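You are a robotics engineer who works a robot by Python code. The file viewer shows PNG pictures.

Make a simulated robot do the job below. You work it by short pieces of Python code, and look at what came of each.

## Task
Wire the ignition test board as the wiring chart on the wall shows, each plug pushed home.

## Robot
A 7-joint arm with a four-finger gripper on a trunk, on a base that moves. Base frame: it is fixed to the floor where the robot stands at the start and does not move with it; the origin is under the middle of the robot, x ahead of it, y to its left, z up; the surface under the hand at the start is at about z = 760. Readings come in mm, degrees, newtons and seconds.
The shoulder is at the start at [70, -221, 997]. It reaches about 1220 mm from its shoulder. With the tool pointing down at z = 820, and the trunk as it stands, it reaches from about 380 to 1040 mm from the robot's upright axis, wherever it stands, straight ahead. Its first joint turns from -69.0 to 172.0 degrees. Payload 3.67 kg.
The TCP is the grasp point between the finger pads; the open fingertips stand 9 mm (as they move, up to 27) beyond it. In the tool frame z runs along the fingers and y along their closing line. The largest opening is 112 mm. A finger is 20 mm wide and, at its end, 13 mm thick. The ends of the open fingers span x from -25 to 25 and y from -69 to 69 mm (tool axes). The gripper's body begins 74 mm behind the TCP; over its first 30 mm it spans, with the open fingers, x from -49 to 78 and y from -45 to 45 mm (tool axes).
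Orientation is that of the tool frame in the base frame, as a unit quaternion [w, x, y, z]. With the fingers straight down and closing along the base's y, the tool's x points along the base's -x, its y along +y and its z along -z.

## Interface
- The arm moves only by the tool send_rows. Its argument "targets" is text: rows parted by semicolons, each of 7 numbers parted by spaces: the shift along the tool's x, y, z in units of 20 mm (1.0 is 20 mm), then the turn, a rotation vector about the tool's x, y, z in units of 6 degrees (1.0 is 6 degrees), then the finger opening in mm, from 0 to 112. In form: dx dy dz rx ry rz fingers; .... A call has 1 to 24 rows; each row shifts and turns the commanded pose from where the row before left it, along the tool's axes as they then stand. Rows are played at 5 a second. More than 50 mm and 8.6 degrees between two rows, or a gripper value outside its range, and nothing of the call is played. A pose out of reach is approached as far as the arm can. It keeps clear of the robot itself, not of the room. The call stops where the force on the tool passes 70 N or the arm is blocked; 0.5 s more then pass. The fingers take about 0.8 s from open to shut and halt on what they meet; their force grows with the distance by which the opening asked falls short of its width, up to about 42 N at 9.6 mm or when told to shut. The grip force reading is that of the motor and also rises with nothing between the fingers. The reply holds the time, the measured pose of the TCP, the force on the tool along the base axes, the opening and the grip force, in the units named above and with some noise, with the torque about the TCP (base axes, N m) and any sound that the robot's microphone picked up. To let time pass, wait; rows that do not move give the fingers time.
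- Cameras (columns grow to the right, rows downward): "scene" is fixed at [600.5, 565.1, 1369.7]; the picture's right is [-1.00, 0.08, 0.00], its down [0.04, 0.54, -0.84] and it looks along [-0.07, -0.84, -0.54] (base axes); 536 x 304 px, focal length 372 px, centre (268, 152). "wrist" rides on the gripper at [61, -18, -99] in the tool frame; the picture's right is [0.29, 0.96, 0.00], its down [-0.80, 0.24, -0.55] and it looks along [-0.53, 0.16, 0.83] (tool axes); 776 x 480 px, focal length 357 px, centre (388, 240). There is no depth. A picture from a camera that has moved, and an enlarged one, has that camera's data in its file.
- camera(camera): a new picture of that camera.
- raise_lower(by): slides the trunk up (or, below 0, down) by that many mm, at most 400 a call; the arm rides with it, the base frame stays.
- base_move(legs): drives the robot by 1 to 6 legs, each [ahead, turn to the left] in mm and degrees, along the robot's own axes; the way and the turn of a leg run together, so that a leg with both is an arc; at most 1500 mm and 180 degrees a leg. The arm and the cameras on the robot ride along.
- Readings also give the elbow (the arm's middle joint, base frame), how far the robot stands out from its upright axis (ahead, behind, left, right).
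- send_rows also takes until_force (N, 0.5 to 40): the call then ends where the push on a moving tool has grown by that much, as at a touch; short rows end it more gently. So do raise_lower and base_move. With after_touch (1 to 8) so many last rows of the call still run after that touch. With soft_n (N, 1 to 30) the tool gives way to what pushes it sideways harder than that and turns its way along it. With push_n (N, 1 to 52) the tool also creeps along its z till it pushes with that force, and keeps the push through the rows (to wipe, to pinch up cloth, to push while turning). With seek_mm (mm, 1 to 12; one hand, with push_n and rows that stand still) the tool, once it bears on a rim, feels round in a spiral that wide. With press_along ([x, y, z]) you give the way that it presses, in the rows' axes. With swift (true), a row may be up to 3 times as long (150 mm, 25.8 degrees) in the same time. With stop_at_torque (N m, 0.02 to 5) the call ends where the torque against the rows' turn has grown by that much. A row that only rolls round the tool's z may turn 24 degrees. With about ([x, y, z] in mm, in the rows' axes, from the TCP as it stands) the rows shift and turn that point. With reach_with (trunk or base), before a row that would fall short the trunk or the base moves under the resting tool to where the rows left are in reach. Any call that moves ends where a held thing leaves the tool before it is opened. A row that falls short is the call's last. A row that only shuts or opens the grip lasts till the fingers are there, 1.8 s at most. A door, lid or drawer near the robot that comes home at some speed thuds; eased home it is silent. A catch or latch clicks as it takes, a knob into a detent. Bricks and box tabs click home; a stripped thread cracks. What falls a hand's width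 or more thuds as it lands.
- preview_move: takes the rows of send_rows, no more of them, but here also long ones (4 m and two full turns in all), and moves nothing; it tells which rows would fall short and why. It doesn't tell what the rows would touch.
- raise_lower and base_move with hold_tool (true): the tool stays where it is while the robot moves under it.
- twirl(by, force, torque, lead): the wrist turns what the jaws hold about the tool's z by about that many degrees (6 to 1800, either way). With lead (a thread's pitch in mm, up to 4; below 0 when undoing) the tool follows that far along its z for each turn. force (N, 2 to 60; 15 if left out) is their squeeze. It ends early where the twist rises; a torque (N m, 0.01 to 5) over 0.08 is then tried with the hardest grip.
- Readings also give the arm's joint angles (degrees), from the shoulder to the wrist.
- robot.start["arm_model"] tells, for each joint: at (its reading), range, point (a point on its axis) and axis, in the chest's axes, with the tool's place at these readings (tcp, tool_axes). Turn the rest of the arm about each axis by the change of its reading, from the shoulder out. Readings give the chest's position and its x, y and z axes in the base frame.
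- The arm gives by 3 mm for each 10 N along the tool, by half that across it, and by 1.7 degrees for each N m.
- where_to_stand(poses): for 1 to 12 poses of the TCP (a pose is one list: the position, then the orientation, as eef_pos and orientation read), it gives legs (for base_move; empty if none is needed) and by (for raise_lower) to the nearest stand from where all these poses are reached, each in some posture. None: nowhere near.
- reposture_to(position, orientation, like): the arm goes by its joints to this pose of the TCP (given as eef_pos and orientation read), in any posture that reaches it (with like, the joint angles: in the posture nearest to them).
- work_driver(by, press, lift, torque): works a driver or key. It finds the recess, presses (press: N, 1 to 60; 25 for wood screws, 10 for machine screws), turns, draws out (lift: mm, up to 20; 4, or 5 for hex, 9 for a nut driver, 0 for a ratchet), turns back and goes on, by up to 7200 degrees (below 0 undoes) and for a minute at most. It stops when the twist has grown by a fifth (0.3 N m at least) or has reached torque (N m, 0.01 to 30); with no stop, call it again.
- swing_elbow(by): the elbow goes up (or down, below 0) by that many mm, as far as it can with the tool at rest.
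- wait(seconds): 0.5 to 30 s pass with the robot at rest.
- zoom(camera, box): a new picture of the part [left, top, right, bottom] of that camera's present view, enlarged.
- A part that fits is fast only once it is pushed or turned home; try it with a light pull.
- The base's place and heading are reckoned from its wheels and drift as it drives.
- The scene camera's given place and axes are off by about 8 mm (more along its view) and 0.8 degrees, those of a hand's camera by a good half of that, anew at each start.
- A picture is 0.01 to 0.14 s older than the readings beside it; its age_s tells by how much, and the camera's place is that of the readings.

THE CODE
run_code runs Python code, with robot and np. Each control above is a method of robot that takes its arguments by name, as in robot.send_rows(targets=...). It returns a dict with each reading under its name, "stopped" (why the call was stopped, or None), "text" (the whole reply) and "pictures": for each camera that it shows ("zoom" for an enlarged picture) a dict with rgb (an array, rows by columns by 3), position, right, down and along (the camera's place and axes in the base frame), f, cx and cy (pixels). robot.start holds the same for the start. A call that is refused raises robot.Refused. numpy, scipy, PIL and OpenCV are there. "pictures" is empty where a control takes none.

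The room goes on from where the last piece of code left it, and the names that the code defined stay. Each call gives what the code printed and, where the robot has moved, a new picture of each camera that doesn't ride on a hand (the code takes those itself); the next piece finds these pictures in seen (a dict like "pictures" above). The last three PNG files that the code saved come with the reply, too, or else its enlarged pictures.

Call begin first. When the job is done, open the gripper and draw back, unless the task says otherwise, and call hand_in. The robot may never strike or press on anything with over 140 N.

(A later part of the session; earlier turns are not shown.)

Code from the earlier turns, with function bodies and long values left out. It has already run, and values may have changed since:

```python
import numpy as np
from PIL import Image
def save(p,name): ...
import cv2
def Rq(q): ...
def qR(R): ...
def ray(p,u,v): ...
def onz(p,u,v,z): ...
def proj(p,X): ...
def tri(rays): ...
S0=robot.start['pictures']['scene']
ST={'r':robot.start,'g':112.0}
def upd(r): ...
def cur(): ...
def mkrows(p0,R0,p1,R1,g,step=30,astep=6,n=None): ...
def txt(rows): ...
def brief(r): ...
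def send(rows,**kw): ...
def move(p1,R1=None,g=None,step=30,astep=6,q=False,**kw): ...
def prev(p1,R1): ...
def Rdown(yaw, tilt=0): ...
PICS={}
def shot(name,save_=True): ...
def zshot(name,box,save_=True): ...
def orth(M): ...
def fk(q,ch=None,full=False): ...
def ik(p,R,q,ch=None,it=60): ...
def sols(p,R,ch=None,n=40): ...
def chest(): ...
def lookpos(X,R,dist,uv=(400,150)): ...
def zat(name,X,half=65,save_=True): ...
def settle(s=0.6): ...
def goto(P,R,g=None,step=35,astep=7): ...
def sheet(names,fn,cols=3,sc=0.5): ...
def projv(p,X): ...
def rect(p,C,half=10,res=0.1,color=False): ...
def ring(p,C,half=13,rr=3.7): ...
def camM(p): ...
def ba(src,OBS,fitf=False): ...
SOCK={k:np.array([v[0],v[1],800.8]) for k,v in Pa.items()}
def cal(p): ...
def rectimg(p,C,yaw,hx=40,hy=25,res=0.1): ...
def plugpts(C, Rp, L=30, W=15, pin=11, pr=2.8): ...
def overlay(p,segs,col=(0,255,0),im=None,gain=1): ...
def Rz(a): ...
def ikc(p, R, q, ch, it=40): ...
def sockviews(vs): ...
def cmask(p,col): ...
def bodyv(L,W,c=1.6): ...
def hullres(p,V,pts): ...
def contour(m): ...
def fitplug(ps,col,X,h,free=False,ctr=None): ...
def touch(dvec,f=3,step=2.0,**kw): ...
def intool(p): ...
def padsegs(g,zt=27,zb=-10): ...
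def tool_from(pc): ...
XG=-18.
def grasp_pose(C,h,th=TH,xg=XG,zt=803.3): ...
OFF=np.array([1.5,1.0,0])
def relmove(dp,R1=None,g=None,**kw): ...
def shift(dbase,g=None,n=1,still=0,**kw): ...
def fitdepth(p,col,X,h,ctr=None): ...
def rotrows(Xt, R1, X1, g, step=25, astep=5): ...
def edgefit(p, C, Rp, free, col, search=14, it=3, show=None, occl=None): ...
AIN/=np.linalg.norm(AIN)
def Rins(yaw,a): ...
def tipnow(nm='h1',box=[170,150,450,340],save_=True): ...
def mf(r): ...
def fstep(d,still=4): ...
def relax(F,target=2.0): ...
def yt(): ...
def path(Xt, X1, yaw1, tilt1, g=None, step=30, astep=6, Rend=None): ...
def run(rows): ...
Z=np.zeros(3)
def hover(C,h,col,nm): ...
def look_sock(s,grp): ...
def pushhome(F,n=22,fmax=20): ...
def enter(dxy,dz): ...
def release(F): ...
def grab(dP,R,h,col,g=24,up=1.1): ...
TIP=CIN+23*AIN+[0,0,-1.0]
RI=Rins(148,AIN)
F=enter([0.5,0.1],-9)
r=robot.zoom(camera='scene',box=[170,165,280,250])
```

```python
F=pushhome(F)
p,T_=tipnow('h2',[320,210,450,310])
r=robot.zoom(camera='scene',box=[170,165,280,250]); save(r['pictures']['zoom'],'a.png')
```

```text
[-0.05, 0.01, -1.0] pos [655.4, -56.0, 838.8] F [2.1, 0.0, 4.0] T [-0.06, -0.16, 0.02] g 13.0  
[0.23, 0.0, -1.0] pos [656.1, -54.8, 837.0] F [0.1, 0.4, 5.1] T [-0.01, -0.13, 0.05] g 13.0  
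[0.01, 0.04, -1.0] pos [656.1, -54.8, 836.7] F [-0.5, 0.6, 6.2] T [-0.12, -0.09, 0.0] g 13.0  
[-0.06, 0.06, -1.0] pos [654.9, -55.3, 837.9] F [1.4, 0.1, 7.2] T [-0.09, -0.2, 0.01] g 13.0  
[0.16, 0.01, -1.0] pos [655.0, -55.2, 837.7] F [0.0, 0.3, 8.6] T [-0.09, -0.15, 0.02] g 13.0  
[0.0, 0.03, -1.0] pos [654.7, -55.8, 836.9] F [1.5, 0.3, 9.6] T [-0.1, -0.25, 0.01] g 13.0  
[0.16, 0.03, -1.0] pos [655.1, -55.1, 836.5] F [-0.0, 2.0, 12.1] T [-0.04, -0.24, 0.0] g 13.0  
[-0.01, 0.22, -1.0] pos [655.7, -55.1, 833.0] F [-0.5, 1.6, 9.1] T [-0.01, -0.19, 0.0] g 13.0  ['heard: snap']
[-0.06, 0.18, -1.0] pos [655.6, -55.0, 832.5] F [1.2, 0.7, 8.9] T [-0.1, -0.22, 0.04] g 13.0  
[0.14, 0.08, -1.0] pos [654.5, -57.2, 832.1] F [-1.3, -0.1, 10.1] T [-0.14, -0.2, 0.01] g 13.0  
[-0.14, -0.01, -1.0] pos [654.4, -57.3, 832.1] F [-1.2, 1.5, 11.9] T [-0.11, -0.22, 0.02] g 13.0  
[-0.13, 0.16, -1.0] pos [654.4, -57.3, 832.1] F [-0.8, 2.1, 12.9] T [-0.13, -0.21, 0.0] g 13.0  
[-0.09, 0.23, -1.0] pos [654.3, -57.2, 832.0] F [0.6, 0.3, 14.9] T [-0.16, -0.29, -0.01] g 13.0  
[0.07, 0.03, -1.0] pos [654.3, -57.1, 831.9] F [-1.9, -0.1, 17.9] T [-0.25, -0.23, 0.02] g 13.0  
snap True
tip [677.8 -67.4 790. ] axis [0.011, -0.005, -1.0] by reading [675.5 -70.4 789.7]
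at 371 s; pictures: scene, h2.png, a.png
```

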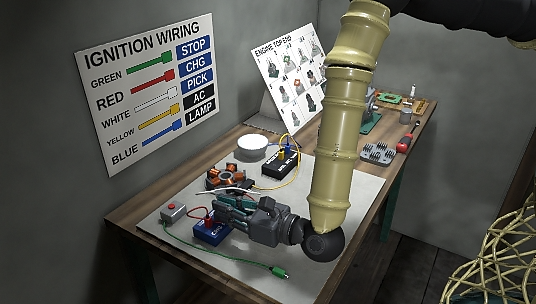

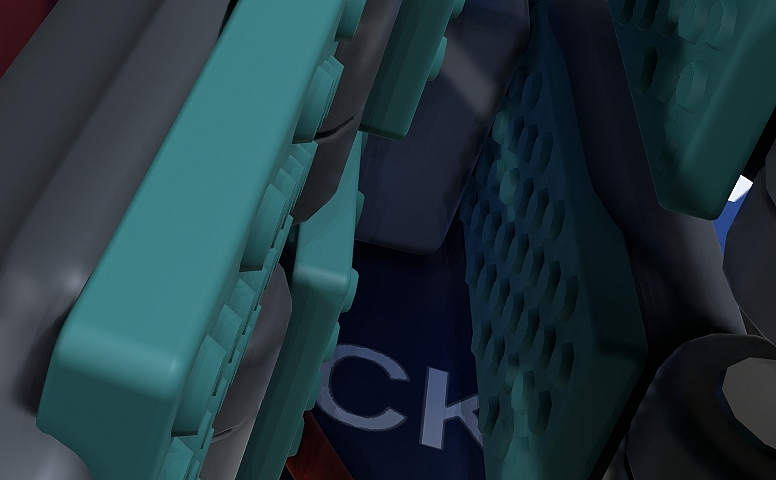

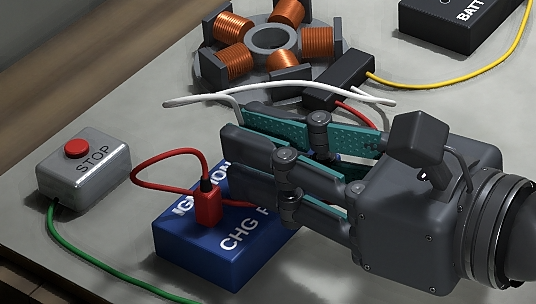

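```python
F=relax(F)
r=shift([0,0,0],g=19,still=4);brief(r)
tz=cur()[1][:,2]
r=shift(-tz*2+[0,0,3],n=2,still=1,until_force=4);brief(r)
r=shift(-tz*25+[0,0,4],n=5,still=1,until_force=4);brief(r)
r=shift(-tz*55+[0,0,8],n=7,still=2,until_force=4);brief(r)
r=robot.zoom(camera='scene',box=[160,150,320,260]); save(r['pictures']['zoom'],'a.png')
shot('p0');
```

```text
[-0.15, -0.01, 4.0] pos [654.4, -57.2, 832.0] F [1.5, -0.4, 9.8] T [-0.16, -0.23, 0.0] g 13.0  
[0.12, -0.04, 2.33] pos [654.5, -57.4, 832.2] F [2.6, 0.5, 2.7] T [-0.05, -0.23, 0.02] g 13.0  
t 373.7 pos [653.9, -54.8, 831.3] F [0.0, -0.2, 0.5] T [-0.01, -0.03, -0.02] g 18.7 0.0 J [106.9, -7.1, 25.1, 92.9, -135.6, -90.6, -26.1] stop None
t 374.6 pos [653.1, -55.7, 833.1] F [-0.5, -0.2, 0.3] T [-0.02, 0.0, 0.0] g 18.7 0.1 J [107.2, -7.1, 25.2, 93.4, -135.4, -90.7, -26.1] stop None
t 376.1 pos [631.9, -41.4, 839.4] F [-0.6, -0.1, 0.3] T [0.02, -0.02, 0.0] g 18.7 0.0 J [108.1, -7.8, 26.6, 95.8, -134.3, -92.8, -25.5] stop None
t 378.9 pos [586.1, -10.4, 852.9] F [0.6, -0.3, 0.4] T [-0.02, 0.0, -0.01] g 18.7 0.1 J [109.5, -9.5, 29.5, 100.3, -131.7, -97.4, -24.2] stop None
at 379 s; pictures: scene, a.png, p0.png
```

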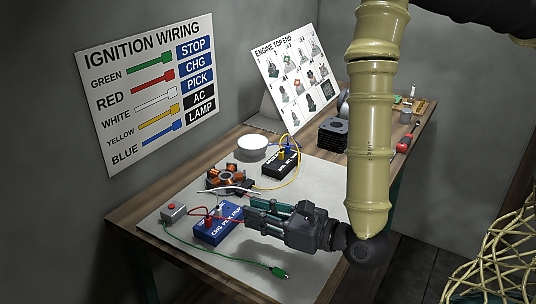

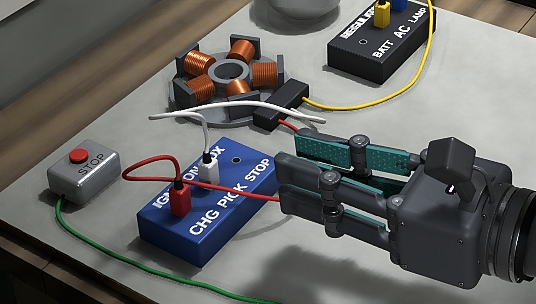

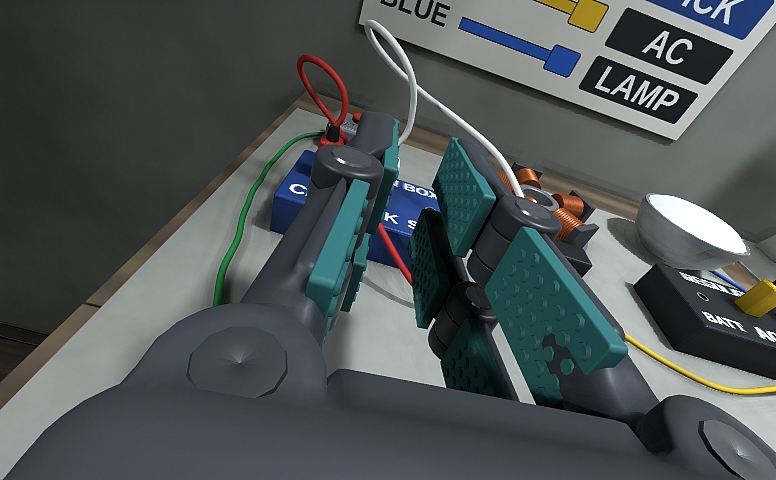

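```python
v0=cal(PICS['p0']);sc0=robot.zoom(camera='scene',box=[160,150,320,260])['pictures']['zoom']
r=shift([0,0,70],n=6,still=1,until_force=4);brief(r)
run(path(Z,np.array([590,-10,965.]),146,45,g=112))
r=upd(robot.swing_elbow(by=-60));brief(r)
R=Rdown(140,30);P=lookpos(SOCK['PICK']+[-25,-10,0],R,310,(410,160));print(P)
run(path(Z,P,140,30))
shot('p0');zat('v1',SOCK['PICK']+[-25,-10,0],half=115)
r=robot.zoom(camera='scene',box=[160,150,320,260]); save(r['pictures']['zoom'],'a.png');sc1=r['pictures']['zoom']
```

```text
t 382.2 pos [585.2, -14.0, 923.3] F [0.2, -0.6, -0.4] T [-0.01, 0.04, 0.01] g 18.7 0.1 J [116.4, -7.4, 32.2, 104.6, -130.0, -96.6, -26.9] stop None
t 384.6 pos [590.7, -7.3, 964.5] F [-0.6, 0.3, -0.4] T [-0.01, -0.02, -0.03] g 111.9 0.0 J [121.1, 9.6, 48.1, 103.3, -106.8, -73.8, -52.2] stop None
   elbow [306.5, -284.0, 1398.8]
t 385.5 pos [589.5, -8.5, 964.7] F [0.7, 0.0, 0.3] T [-0.01, 0.0, 0.01] g 111.9 0.1 J [114.9, 14.4, 56.3, 103.2, -112.1, -81.8, -55.2] stop None
[626.6 -15.2 984.9]
t 387.1 pos [626.4, -15.0, 984.7] F [0.2, 0.1, 0.1] T [-0.01, 0.02, -0.02] g 111.9 0.0 J [112.6, 17.2, 62.0, 92.5, -97.1, -80.0, -66.3] stop None
   elbow [325.8, -344.8, 1330.8]
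at 387 s; pictures: scene, p0.png, v1.png, a.png
```

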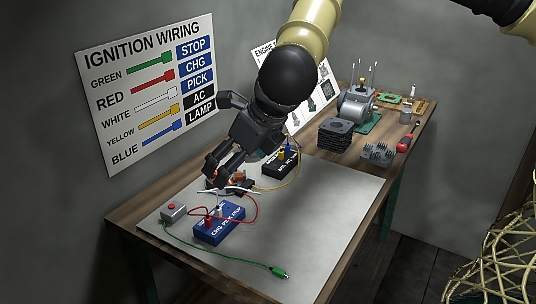

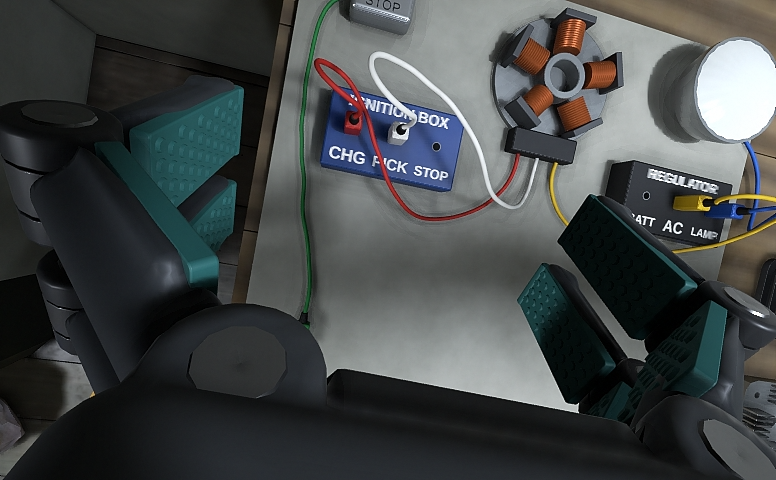

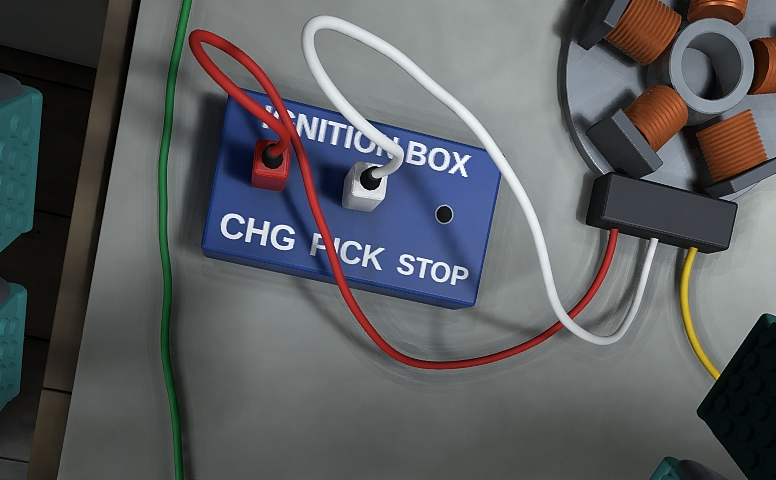

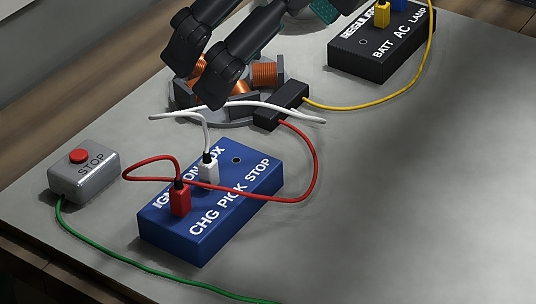

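```python
sc=robot.zoom(camera='scene',box=[150,190,310,290])['pictures']['zoom'];save(sc,'a.png')
p=cal(PICS['p0']);v1=cal(PICS['v1'])
gs=[(335,3),(322,16),(311,45),(304,90),(302,140),(302,190),(306,240),(307,280),(305,313)]
G=np.array([onz(p,*u,773) for u in gs]);print(G,np.linalg.norm(np.diff(G,axis=0),axis=1).sum())
def nm(X): 
    d=np.array(X)-SOCK['STOP'];return np.round([d@[0.81,-0.586,0],d@[0.586,0.81,0],X[2]],0)
print('far,left,z rel STOP');print([nm(g).tolist() for g in G])
d1=cal(PICS['s4']);print('exit',onz(d1,463,274,777),nm(onz(d1,463,274,777)),'button',nm(onz(d1,426,299,800)))
G2=np.array([onz(d1,*u,773) for u in [(463,274),(476,268),(490,250),(502,215),(513,160),(517,100),(520,40),(522,0)]]);print([nm(g).tolist() for g in G2],np.linalg.norm(np.diff(G2,axis=0),axis=1).sum())
for k,(a,b) in {'red tip':((200,38),(124,175)),'white tip':((318,20),(151,118)),'white low':((600,340),(324,121))}.items():
    X_,e=tri([ray(v1,*a),ray(sc1,*b)]);print(k,nm(X_),np.round(e,1))
for k,(a,b) in {'red tip':((200,38),(303,58)),'white tip':((318,20),(370,22))}.items():
    X_,e=tri([ray(v1,*a),ray(v0,*b)]);print(k,nm(X_),np.round(e,1))
```

```text
[[803.4 -73.5 773. ]
 [797.8 -58.6 773. ]
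 [779.7 -39.5 773. ]
 [748.3 -17.5 773. ]
 [710.8   2.7 773. ]
 [671.8  21.9 773. ]
 [630.2  38.3 773. ]
 [597.1  53.6 773. ]
 [570.3  68.7 773. ]] 278.5794070965353
far,left,z rel STOP
[[107.0, 105.0, 773.0], [94.0, 114.0, 773.0], [68.0, 118.0, 773.0], [30.0, 118.0, 773.0], [-13.0, 112.0, 773.0], [-56.0, 105.0, 773.0], [-99.0, 94.0, 773.0], [-135.0, 87.0, 773.0], [-165.0, 83.0, 773.0]]
exit [802. -80. 777.] [110.  99. 777.] button [118.  66. 800.]
[[113.0, 100.0, 773.0], [106.0, 110.0, 773.0], [87.0, 118.0, 773.0], [54.0, 120.0, 773.0], [9.0, 118.0, 773.0], [-30.0, 111.0, 773.0], [-63.0, 104.0, 773.0], [-82.0, 100.0, 773.0]] 203.51504288131662
red tip [ 21.  97. 842.] [9.1 9.1]
white tip [ 22.  62. 872.] [10.2 10.2]
white low [-37. -97. 776.] [6.7 6.7]
red tip [ 24. 101. 859.] [0.7 0.7]
white tip [ 26.  68. 888.] [1.2 1.2]
at 387 s; pictures: a.png
```

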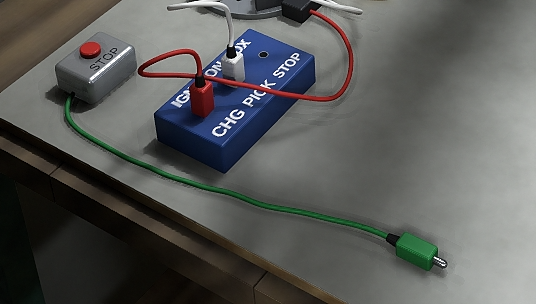

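```python
for a,b in [((674,140),(220,112)),((359,23),(109,177))]:
    X_,e=tri([ray(v0,*a),ray(S0,*b)]);print('chart',nm(X_),np.round(e,1))
A=onz(sc,400,246,777.3);B=onz(sc,446,264,777.3);print(A,B)
A=onz(cal(PICS['s3']),672,136,777.3);B=onz(cal(PICS['s3']),728,106,777.3);hg=np.degrees(np.arctan2(*(B-A)[1::-1]));X=B-23*Rz(hg)[:,0];print(X,hg)
P,R,zz=grasp_pose(X,hg,4,XG,802.2)
run(path(Z,np.array([570,60,960.]),hg,10,g=60))
run(path(Z,P+[0,0,70],hg,-4))
p=cal(zat('y1',X,half=40,save_=False));C,h=fitplug([p],'green',X,hg)
C,h,dP,R=hover(C,h,'green','y2')
```

```text
chart [ 216. -277.  858.] [4.1 4.1]
chart [244. 102. 852.] [1.9 1.9]
[551.5  83.3 777.3] [523.7  99.6 777.3]
[555.5  82.4 777.3] 142.18694782299428
t 388.9 pos [570.8, 59.0, 960.5] F [0.2, -0.8, -0.3] T [0.02, 0.02, 0.03] g 59.5 0.1 J [107.3, 16.8, 69.5, 91.1, -83.1, -78.1, -70.6] stop None
   elbow [341.2, -339.9, 1293.1]
t 390.5 pos [571.3, 72.5, 871.5] F [0.0, 0.5, 0.4] T [-0.02, -0.03, 0.0] g 59.5 0.1 J [97.9, 17.4, 72.0, 85.1, -77.0, -74.3, -77.7] stop None
   elbow [354.3, -344.7, 1210.7]
green [554.99, 81.33, 144.52] med 0.45
t 392.0 pos [569.8, 68.8, 827.2] F [0.0, 0.0, -1.0] T [0.02, 0.01, 0.03] g 43.6 0.0 J [95.0, 17.2, 70.6, 84.4, -79.0, -72.1, -80.7] stop None
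edgefit [-1.26, -0.16, 0.28] n 182 med 1.0
plug [556.1  80.7 777.3] 144.79245027261126 needed [ -0.1  -0.5 -25.7]
at 392 s; pictures: scene, y2.png, p0.png
```

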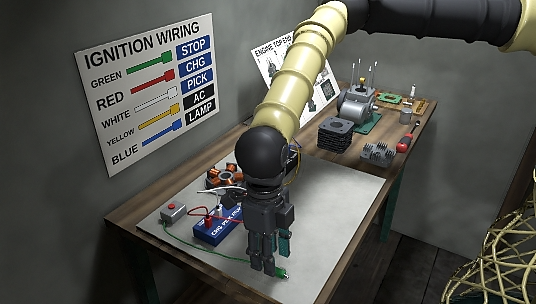

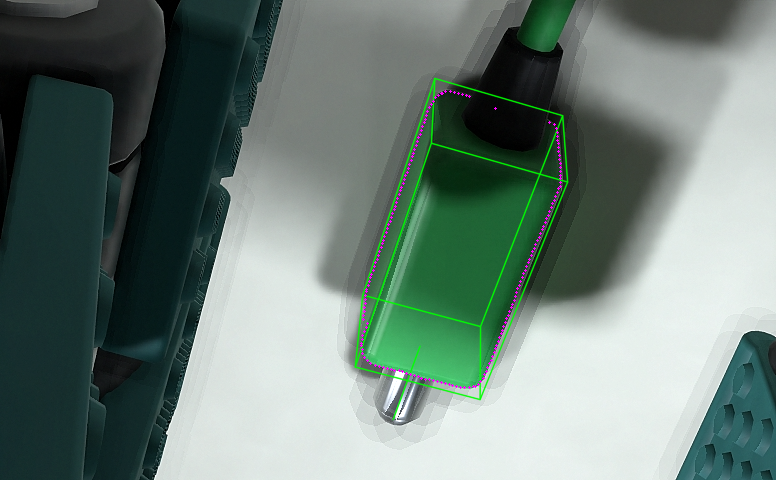

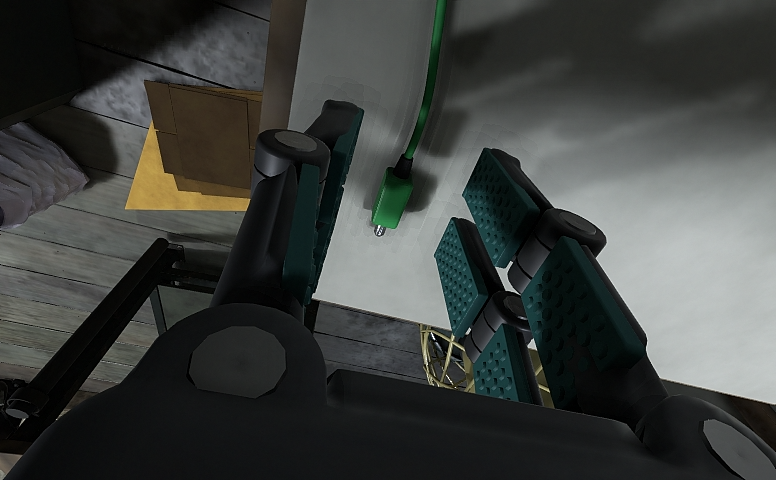

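```python
grab(dP,R,h,'green')
```

```text
t 393.3 pos [570.5, 69.7, 815.7] F [0.5, -0.2, -0.3] T [-0.02, 0.01, 0.0] g 23.5 0.0 J [94.4, 16.9, 70.0, 84.0, -79.2, -71.2, -80.8] stop None
t 395.5 pos [570.2, 68.8, 800.3] F [-0.2, -0.5, 0.7] T [0.0, 0.01, -0.01] g 23.5 0.1 J [93.7, 16.8, 69.6, 83.6, -79.7, -70.6, -80.9] stop stopped in row 9: the force on the tool changed by as much as was asked; the commanded pose now lies on the row's line, as far along as the tool got
edgefit [0.27, -0.43, 0.06] n 135 med 0.51
in hand [-18.7   0.2  27.3] [-0.997, 0.0, 0.072]
t 399.5 pos [569.5, 69.4, 802.9] F [-0.2, -0.6, 1.9] T [0.01, -0.02, 0.02] g 13.3 41.1 J [93.8, 16.7, 69.6, 83.6, -79.6, -70.6, -80.9] stop None
t 400.6 pos [570.8, 67.7, 815.2] F [0.3, -0.4, -0.9] T [0.0, 0.0, -0.01] g 13.3 41.9 J [94.7, 16.9, 69.7, 84.0, -78.8, -71.0, -81.0] stop None
at 401 s; pictures: scene, g0.png, g1.png
```

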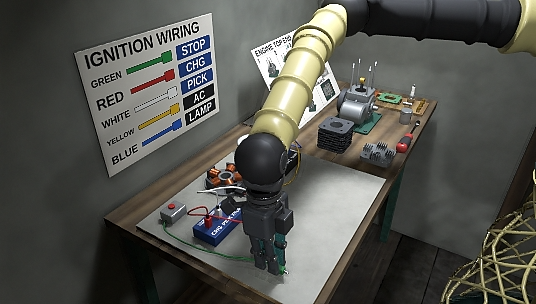

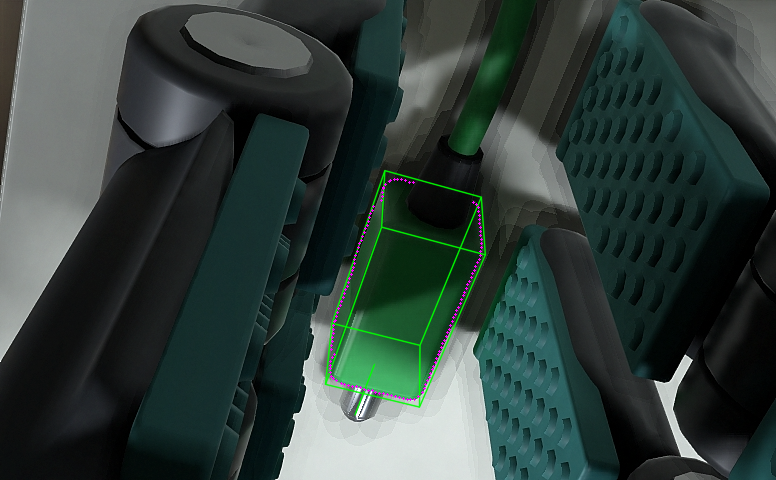

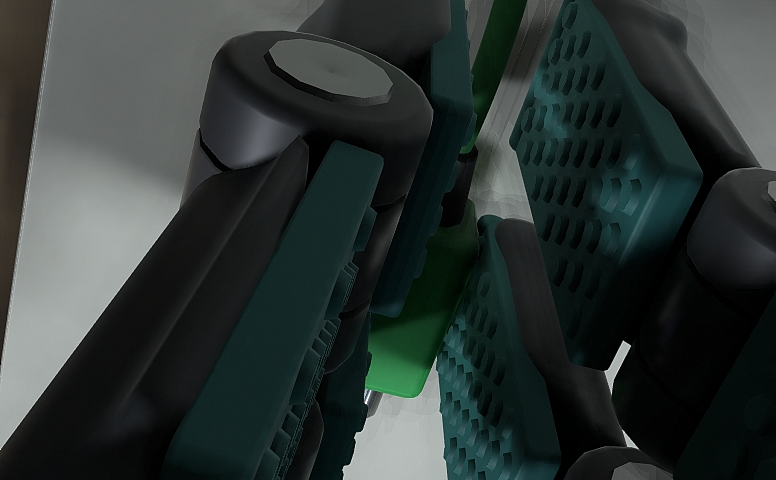

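```python
CIN=np.array([-18.7,0.0,27.0]);TIP=CIN+23*AIN+[0,0,-1.0]
def W(f,l,z): return np.array([*(SOCK['STOP'][:2]+f*np.array([0.81,-0.586])+l*np.array([0.586,0.81])),z])
def grun(rows,f=5):
    pv=robot.preview_move(targets=txt(rows[:24]))['text']
    if 'every row is in reach' not in pv: print('PREVIEW',pv);raise RuntimeError('not in reach')
    r=send(rows,until_force=f)
    if r['stopped']: print(r['text']);raise RuntimeError('stopped')
    r=settle();brief(r)
grun(path(CIN,W(-150,115,850),145,-4,step=15))
grun(path(CIN,W(-80,145,930),145,0,step=15))
r=robot.zoom(camera='scene',box=[120,130,320,280]); save(r['pictures']['zoom'],'a.png')
grun(path(CIN,W(0,150,985),145,5,step=15))
r=robot.zoom(camera='scene',box=[100,110,300,260]); save(r['pictures']['zoom'],'b.png')
shot('p0');
```

```text
t 404.6 pos [616.9, 76.5, 875.4] F [-0.8, 0.6, -0.9] T [0.01, -0.01, 0.03] g 13.3 42.2 J [96.8, 14.4, 72.0, 76.7, -75.8, -75.8, -85.8] stop None
t 410.1 pos [690.5, 57.0, 956.2] F [-0.3, 0.2, -0.6] T [-0.02, -0.01, 0.02] g 13.3 42.1 J [100.8, 11.3, 72.7, 64.8, -73.6, -80.9, -94.3] stop None
t 415.2 pos [756.8, 15.7, 1013.0] F [0.0, 0.4, 0.1] T [0.02, 0.04, -0.01] g 13.3 41.9 J [102.1, 8.8, 73.0, 53.2, -76.1, -84.6, -102.9] stop None
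at 415 s; pictures: scene, a.png, b.png, p0.png
```

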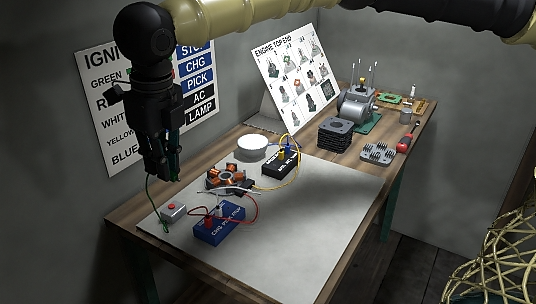

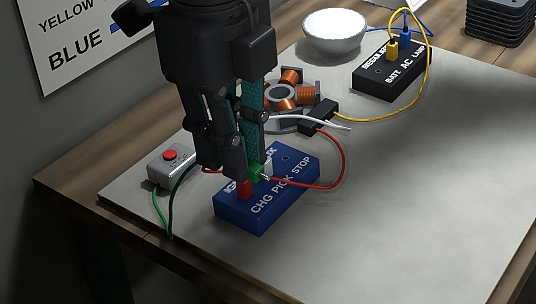

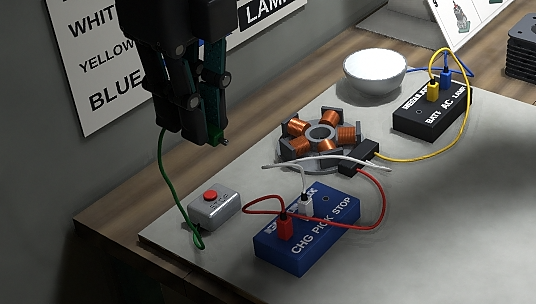

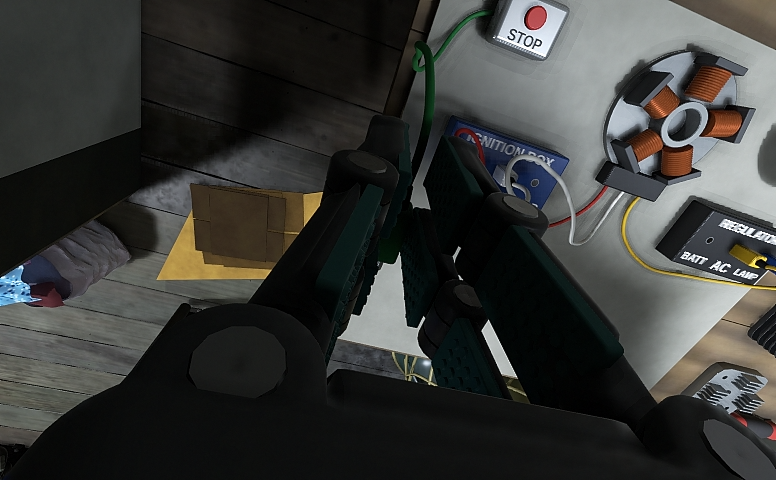

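```python
grun(path(CIN,W(50,110,990),145,15,step=15))
grun(path(CIN,W(60,45,970),146,30,step=15))
r=robot.zoom(camera='scene',box=[120,110,300,255]); save(r['pictures']['zoom'],'a.png')
grun(path(CIN,W(45,8,940),147,45,step=12))
r=robot.zoom(camera='scene',box=[130,125,300,255]); save(r['pictures']['zoom'],'b.png')
shot('p0');print(ST['r']['elbow'])
```

```text
t 418.9 pos [769.0, -42.6, 1020.7] F [-0.3, 0.2, -1.0] T [0.02, -0.03, -0.01] g 13.3 42.1 J [106.3, 13.4, 67.8, 61.0, -82.0, -79.6, -99.5] stop None
t 422.5 pos [732.6, -93.8, 1004.5] F [-0.4, 0.9, 0.0] T [-0.02, 0.0, -0.01] g 13.3 42.4 J [111.5, 20.1, 60.1, 80.2, -96.7, -73.0, -85.7] stop None
t 425.9 pos [691.2, -113.1, 972.5] F [0.2, -0.1, -0.7] T [0.04, -0.02, -0.02] g 13.3 42.0 J [114.3, 21.6, 52.9, 94.5, -114.7, -72.8, -68.0] stop None
[312.7, -385.8, 1334.5]
at 426 s; pictures: scene, a.png, b.png, p0.png
```

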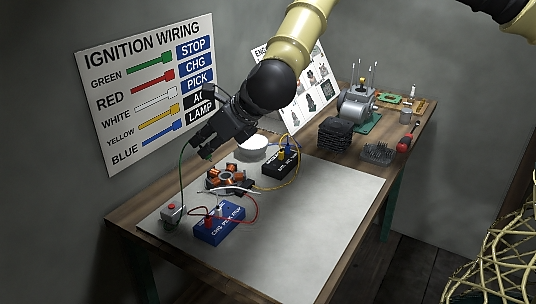

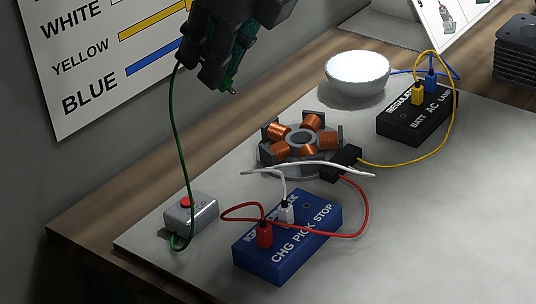

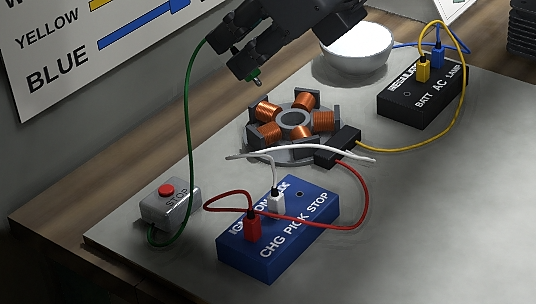

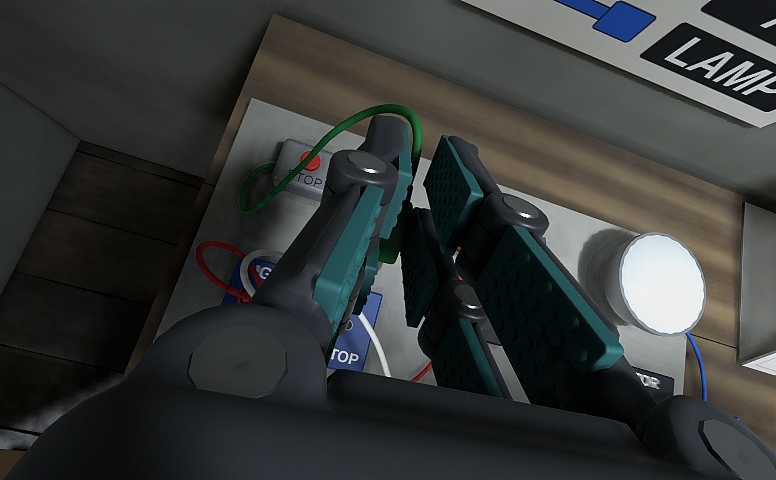

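```python
grun(path(CIN,W(5,3,920),147,56,step=10))
r=upd(robot.swing_elbow(by=50));brief(r);print(r['elbow'])
grun(path(CIN,W(-6,2,893),148,72,step=10))
r=robot.zoom(camera='scene',box=[140,140,300,255]); save(r['pictures']['zoom'],'b.png')
RI=Rins(148,AIN)
grun(rotrows(TIP,RI,SOCK['STOP']+[0,0,42]-OFF,0,step=8,astep=3))
T_=look_sock('STOP','PICK')
r=robot.zoom(camera='scene',box=[150,150,290,250]); save(r['pictures']['zoom'],'a.png')
```

```text
t 429.1 pos [651.3, -90.0, 948.7] F [0.1, -0.2, -0.2] T [0.02, -0.01, 0.01] g 13.3 42.5 J [114.2, 17.1, 48.9, 101.2, -125.0, -80.1, -54.5] stop None
t 430.1 pos [651.3, -90.4, 948.5] F [-0.4, -0.4, -1.0] T [0.01, 0.0, -0.02] g 13.3 42.1 J [119.8, 11.8, 40.8, 101.2, -119.8, -73.3, -50.1] stop None
[314.5, -305.5, 1382.5]
t 432.5 pos [634.8, -79.8, 918.4] F [0.0, 0.5, 0.5] T [0.03, -0.01, -0.02] g 13.3 41.6 J [116.7, 5.2, 35.2, 103.9, -132.3, -83.7, -36.6] stop None
t 435.0 pos [633.0, -84.2, 886.7] F [-0.4, -0.4, -0.5] T [0.02, -0.02, -0.02] g 13.3 41.9 J [111.3, -0.6, 29.0, 101.0, -139.4, -94.4, -28.2] stop None
tip [655.7 -96.  843.2] axis [0.001, -0.002, -1.0] target [655.3 -95.7 800.8]
STOP 0.8 [ 1.1 -0.7  0. ]
PICK 0.12 [ 0.7 -0.5  0. ]
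CHG 0.06 [ 2.2 -1.2  0. ]
at 435 s; pictures: scene, p0.png, h2.png, a.png
```

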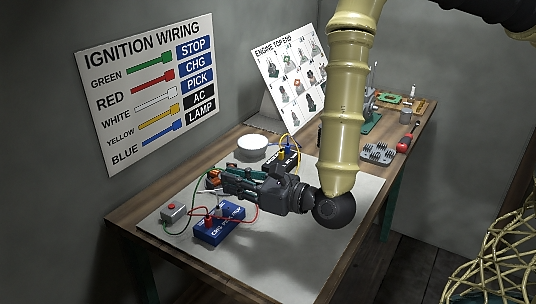

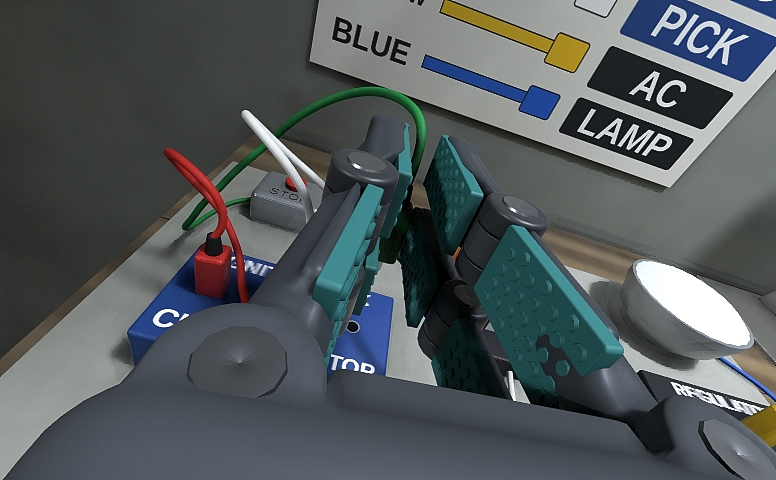

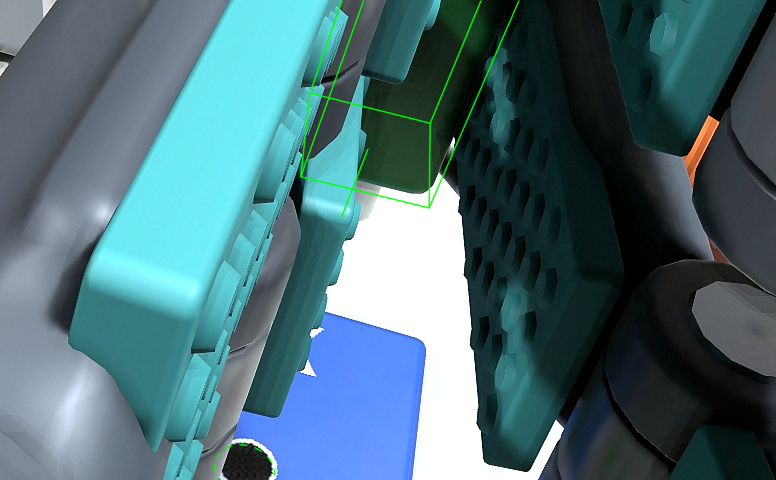

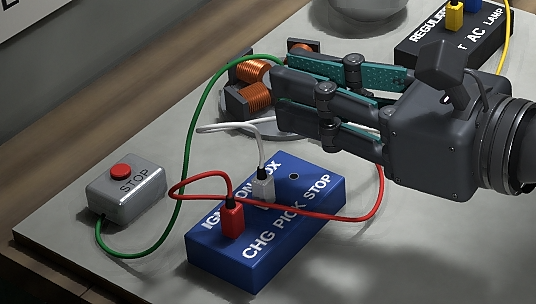

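```python
a=np.asarray(PICS['g1']['rgb']);b=np.asarray(zshot('g2',[300,140,470,290],False)['rgb'])
def crop(im,g): return cv2.resize(np.clip(im[120:440,330:520].astype(float)*g,0,255).astype(np.uint8),None,fx=2.5,fy=2.5,interpolation=cv2.INTER_CUBIC)
o=np.hstack([crop(a,1.8),crop(b,2.2)])
for y in range(0,800,50): cv2.line(o,(0,y),(950,y),(255,255,0),1)
for x in range(0,475,50):
    cv2.line(o,(x,0),(x,800),(255,255,0),1);cv2.line(o,(x+475,0),(x+475,800),(255,255,0),1)
Image.fromarray(o).save('a.png')
```

```text
at 435 s; pictures: a.png
```

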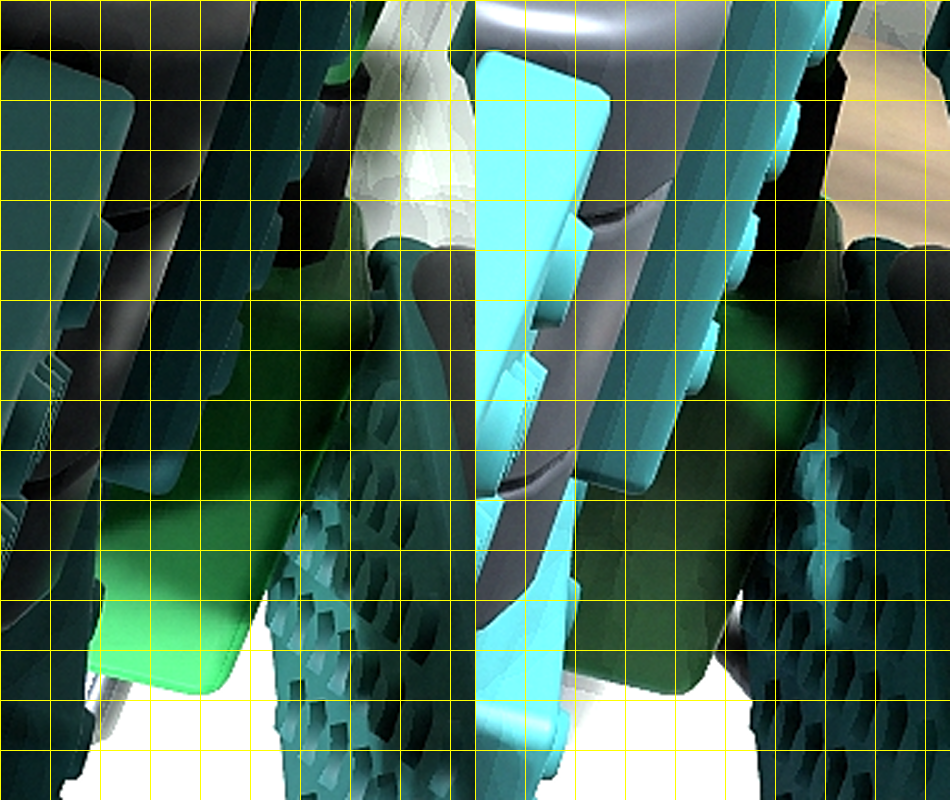

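```python
r=shift([0.7,-0.5,-28],n=8,still=3,until_force=4);brief(r);settle()
T_=look_sock('STOP','PICK')
r=robot.zoom(camera='scene',box=[160,155,285,245]); save(r['pictures']['zoom'],'a.png')
```

```text
t 437.4 pos [633.7, -83.2, 859.1] F [0.3, 0.5, 0.0] T [-0.01, 0.02, 0.0] g 13.3 41.6 J [108.7, -1.3, 28.1, 99.2, -140.2, -94.5, -27.2] stop None
tip [657.1 -96.9 817.2] axis [0.0, -0.003, -1.0] target [655.3 -95.7 800.8]
STOP 0.47 [ 1.9 -1.5  0. ]
PICK 0.11 [ 0.3 -3.   0. ]
CHG 0.05 [ 1.3 -0.8  0. ]
at 438 s; pictures: scene, p0.png, h2.png, a.png
```

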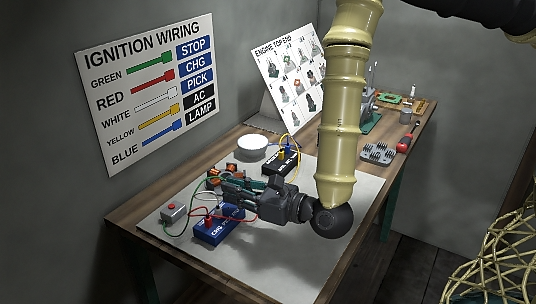

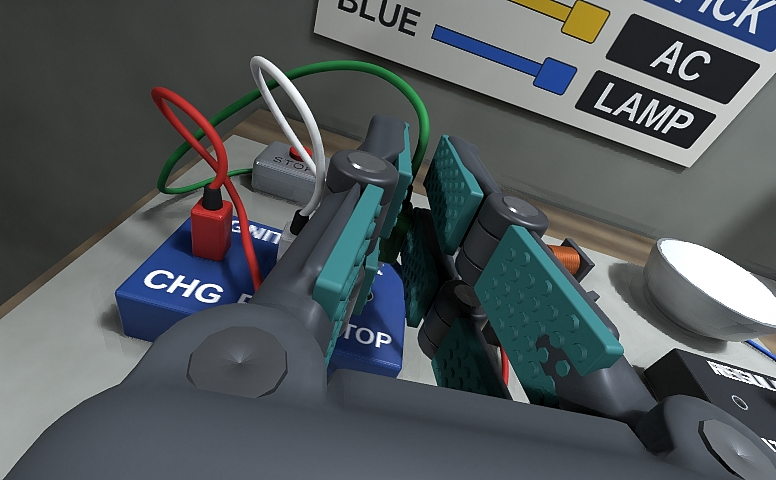

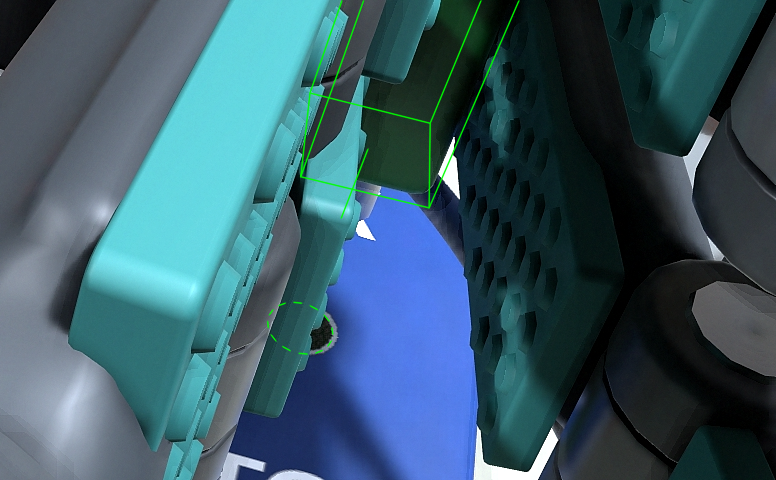

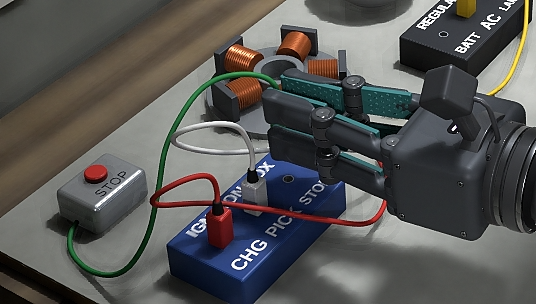

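```python
hz=cur()[1][:,2].copy();hz[2]=0;hz/=np.linalg.norm(hz)
r=shift(-hz*30+np.array([0.586,0.81,0])*4,n=8,still=3,until_force=4);brief(r);settle()
r=robot.zoom(camera='scene',box=[160,155,285,245]); save(r['pictures']['zoom'],'a.png')
shot('p0');zshot('h2',[320,200,470,330]);
```

```text
t 440.3 pos [610.3, -65.2, 859.0] F [0.5, 0.0, 0.4] T [-0.01, -0.02, 0.02] g 13.3 41.7 J [110.5, -5.0, 27.0, 101.6, -136.0, -95.0, -24.1] stop None
at 441 s; pictures: scene, a.png, p0.png, h2.png
```

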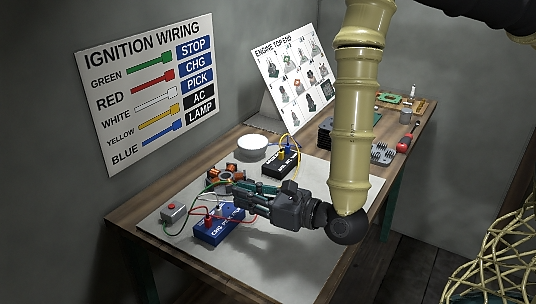

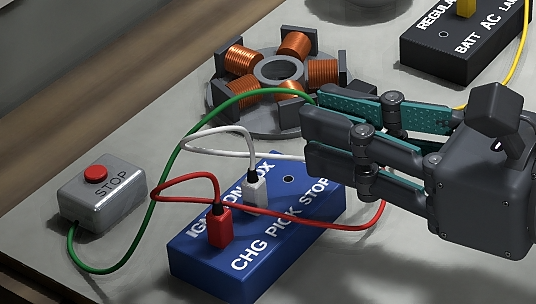

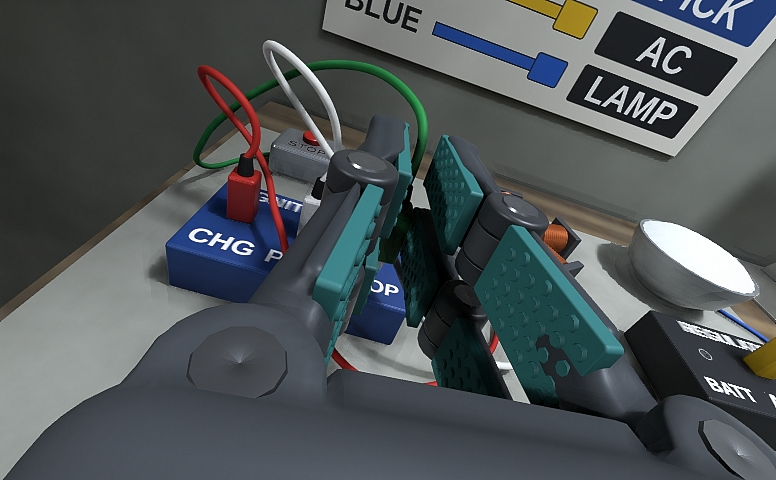

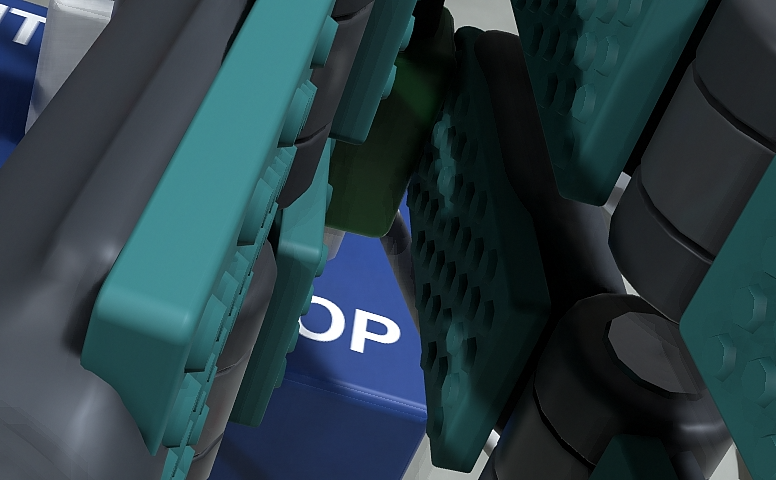

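```python
LEFT=np.array([0.586,0.81,0])
r=shift(LEFT*20+[0,0,6],n=7,still=3,until_force=4);brief(r);settle()
r=robot.zoom(camera='scene',box=[160,155,285,245]); save(r['pictures']['zoom'],'a.png')
shot('p0');zshot('h2',[320,200,470,330]);
```

```text
t 443.1 pos [622.2, -49.6, 866.2] F [-0.1, 0.3, -0.4] T [0.0, -0.01, -0.01] g 13.3 41.9 J [110.4, -5.8, 28.0, 99.3, -135.4, -94.4, -26.0] stop None
at 444 s; pictures: scene, a.png, p0.png, h2.png
```

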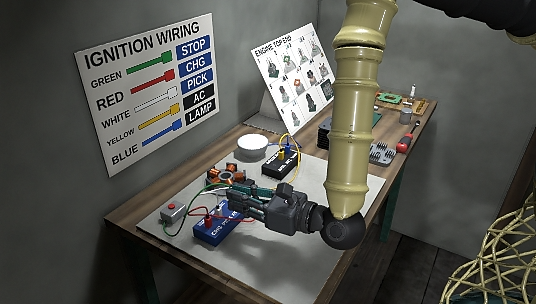

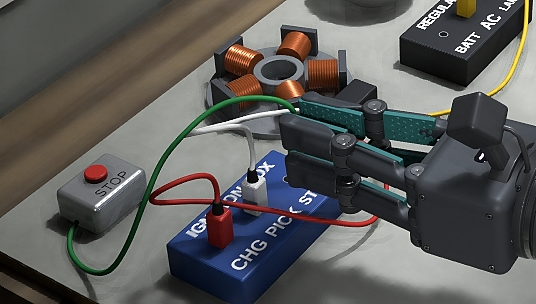

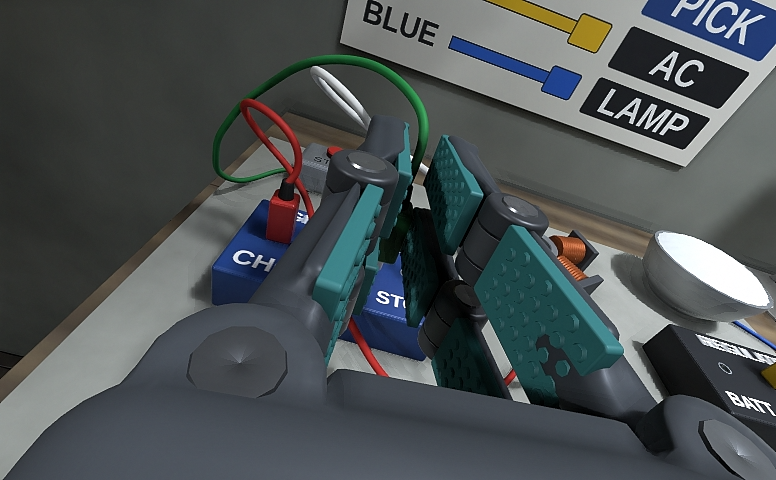

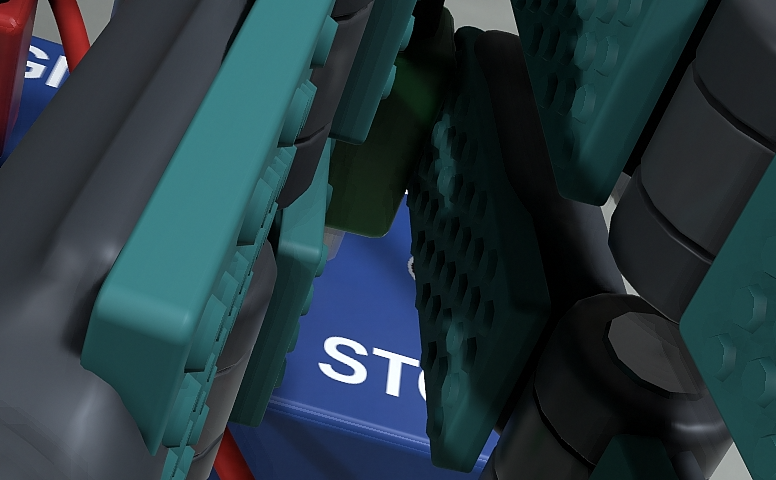

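```python
r=shift([0,0,-10],n=3,still=1,until_force=4)
r=shift(-LEFT*24,n=8,still=1,until_force=4);brief(r)
r=shift(hz*30,n=9,still=3,until_force=4);brief(r);settle()
T_=look_sock('STOP','PICK')
r=robot.zoom(camera='scene',box=[160,155,285,245]); save(r['pictures']['zoom'],'a.png')
```

```text
t 446.7 pos [609.5, -70.2, 855.5] F [-1.0, -0.6, 0.5] T [-0.02, -0.02, 0.01] g 13.3 42.1 J [110.0, -4.8, 26.7, 101.7, -136.5, -95.3, -23.7] stop None
t 449.3 pos [633.9, -84.8, 854.6] F [0.2, -0.4, 0.5] T [0.0, -0.01, -0.01] g 13.3 41.9 J [109.8, -3.8, 25.5, 99.3, -137.7, -92.7, -24.7] stop None
tip [655.2 -97.9 810.6] axis [0.001, -0.001, -1.0] target [655.3 -95.7 800.8]
STOP 0.26 [ 0.5 -0.8  0. ]
PICK 0.21 [1.6 1.9 0. ]
CHG 0.02 [ 1.6 -1.8  0. ]
at 450 s; pictures: scene, p0.png, h2.png, a.png
```

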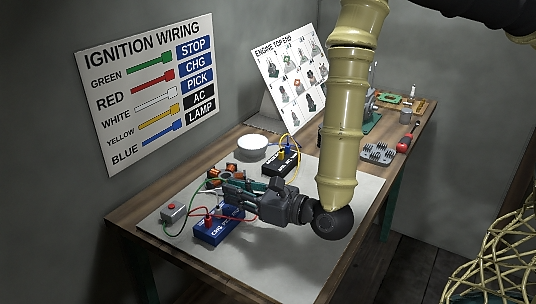

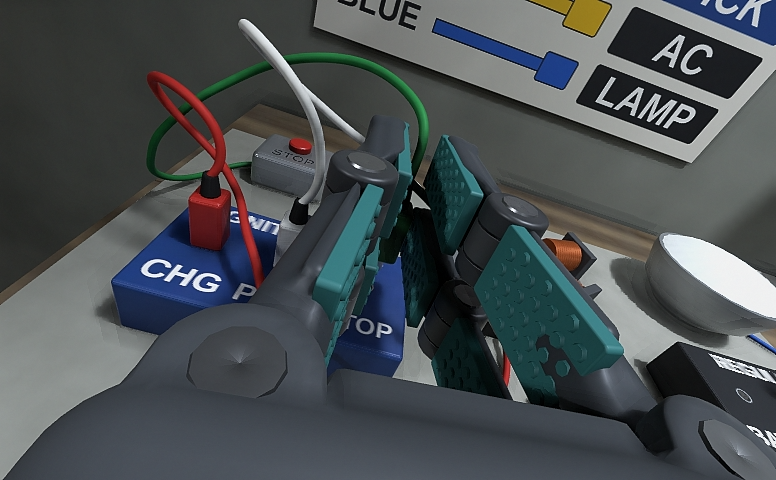

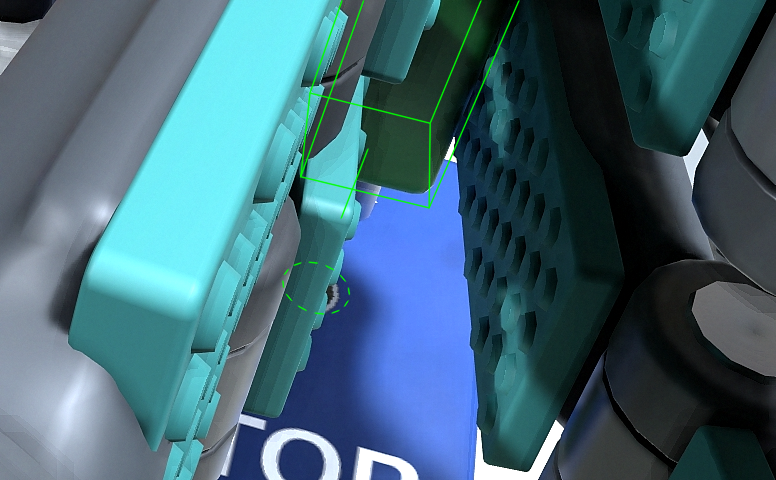

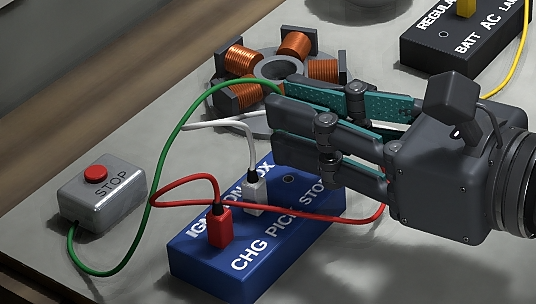

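```python
F=enter([0.7,0.7],-4)
T_=look_sock('STOP','PICK')
```

```text
t 454.1 pos [632.9, -84.4, 841.4] F [-0.9, -0.2, 0.6] T [0.0, 0.01, 0.02] g 13.3 41.3 J [108.7, -4.3, 24.9, 98.4, -137.7, -92.5, -24.2] stop stopped in row 13: the force on the tool changed by as much as was asked; the commanded pose now lies on the row's line, as far along as the tool got
[0, 0, 0] pos [632.9, -84.4, 841.4] F [-0.8, 0.3, 0.1] T [0.01, 0.01, 0.0] g 13.3  
[-0.09, 0.03, -1.0] pos [632.9, -84.4, 841.3] F [-0.6, 0.2, 0.8] T [0.01, 0.02, -0.02] g 13.3  
[-0.07, 0.02, -1.0] pos [633.5, -85.4, 840.4] F [-0.5, 0.2, 2.2] T [-0.02, -0.04, 0.0] g 13.3  
[-0.05, 0.02, -1.0] pos [634.9, -84.5, 841.0] F [-0.7, -1.1, 3.6] T [-0.09, -0.02, -0.05] g 13.3  
tip by reading [655.8 -97.7 797.5]
tip [656.4 -96.6 797.4] axis [0.003, -0.006, -1.0] target [655.3 -95.7 800.8]
STOP 0.11 [-0.1 -3.   0. ]
PICK 0.11 [2.4 2.4 0. ]
CHG 0.05 [0.5 0.1 0. ]
at 458 s; pictures: scene, p0.png, h2.png
```

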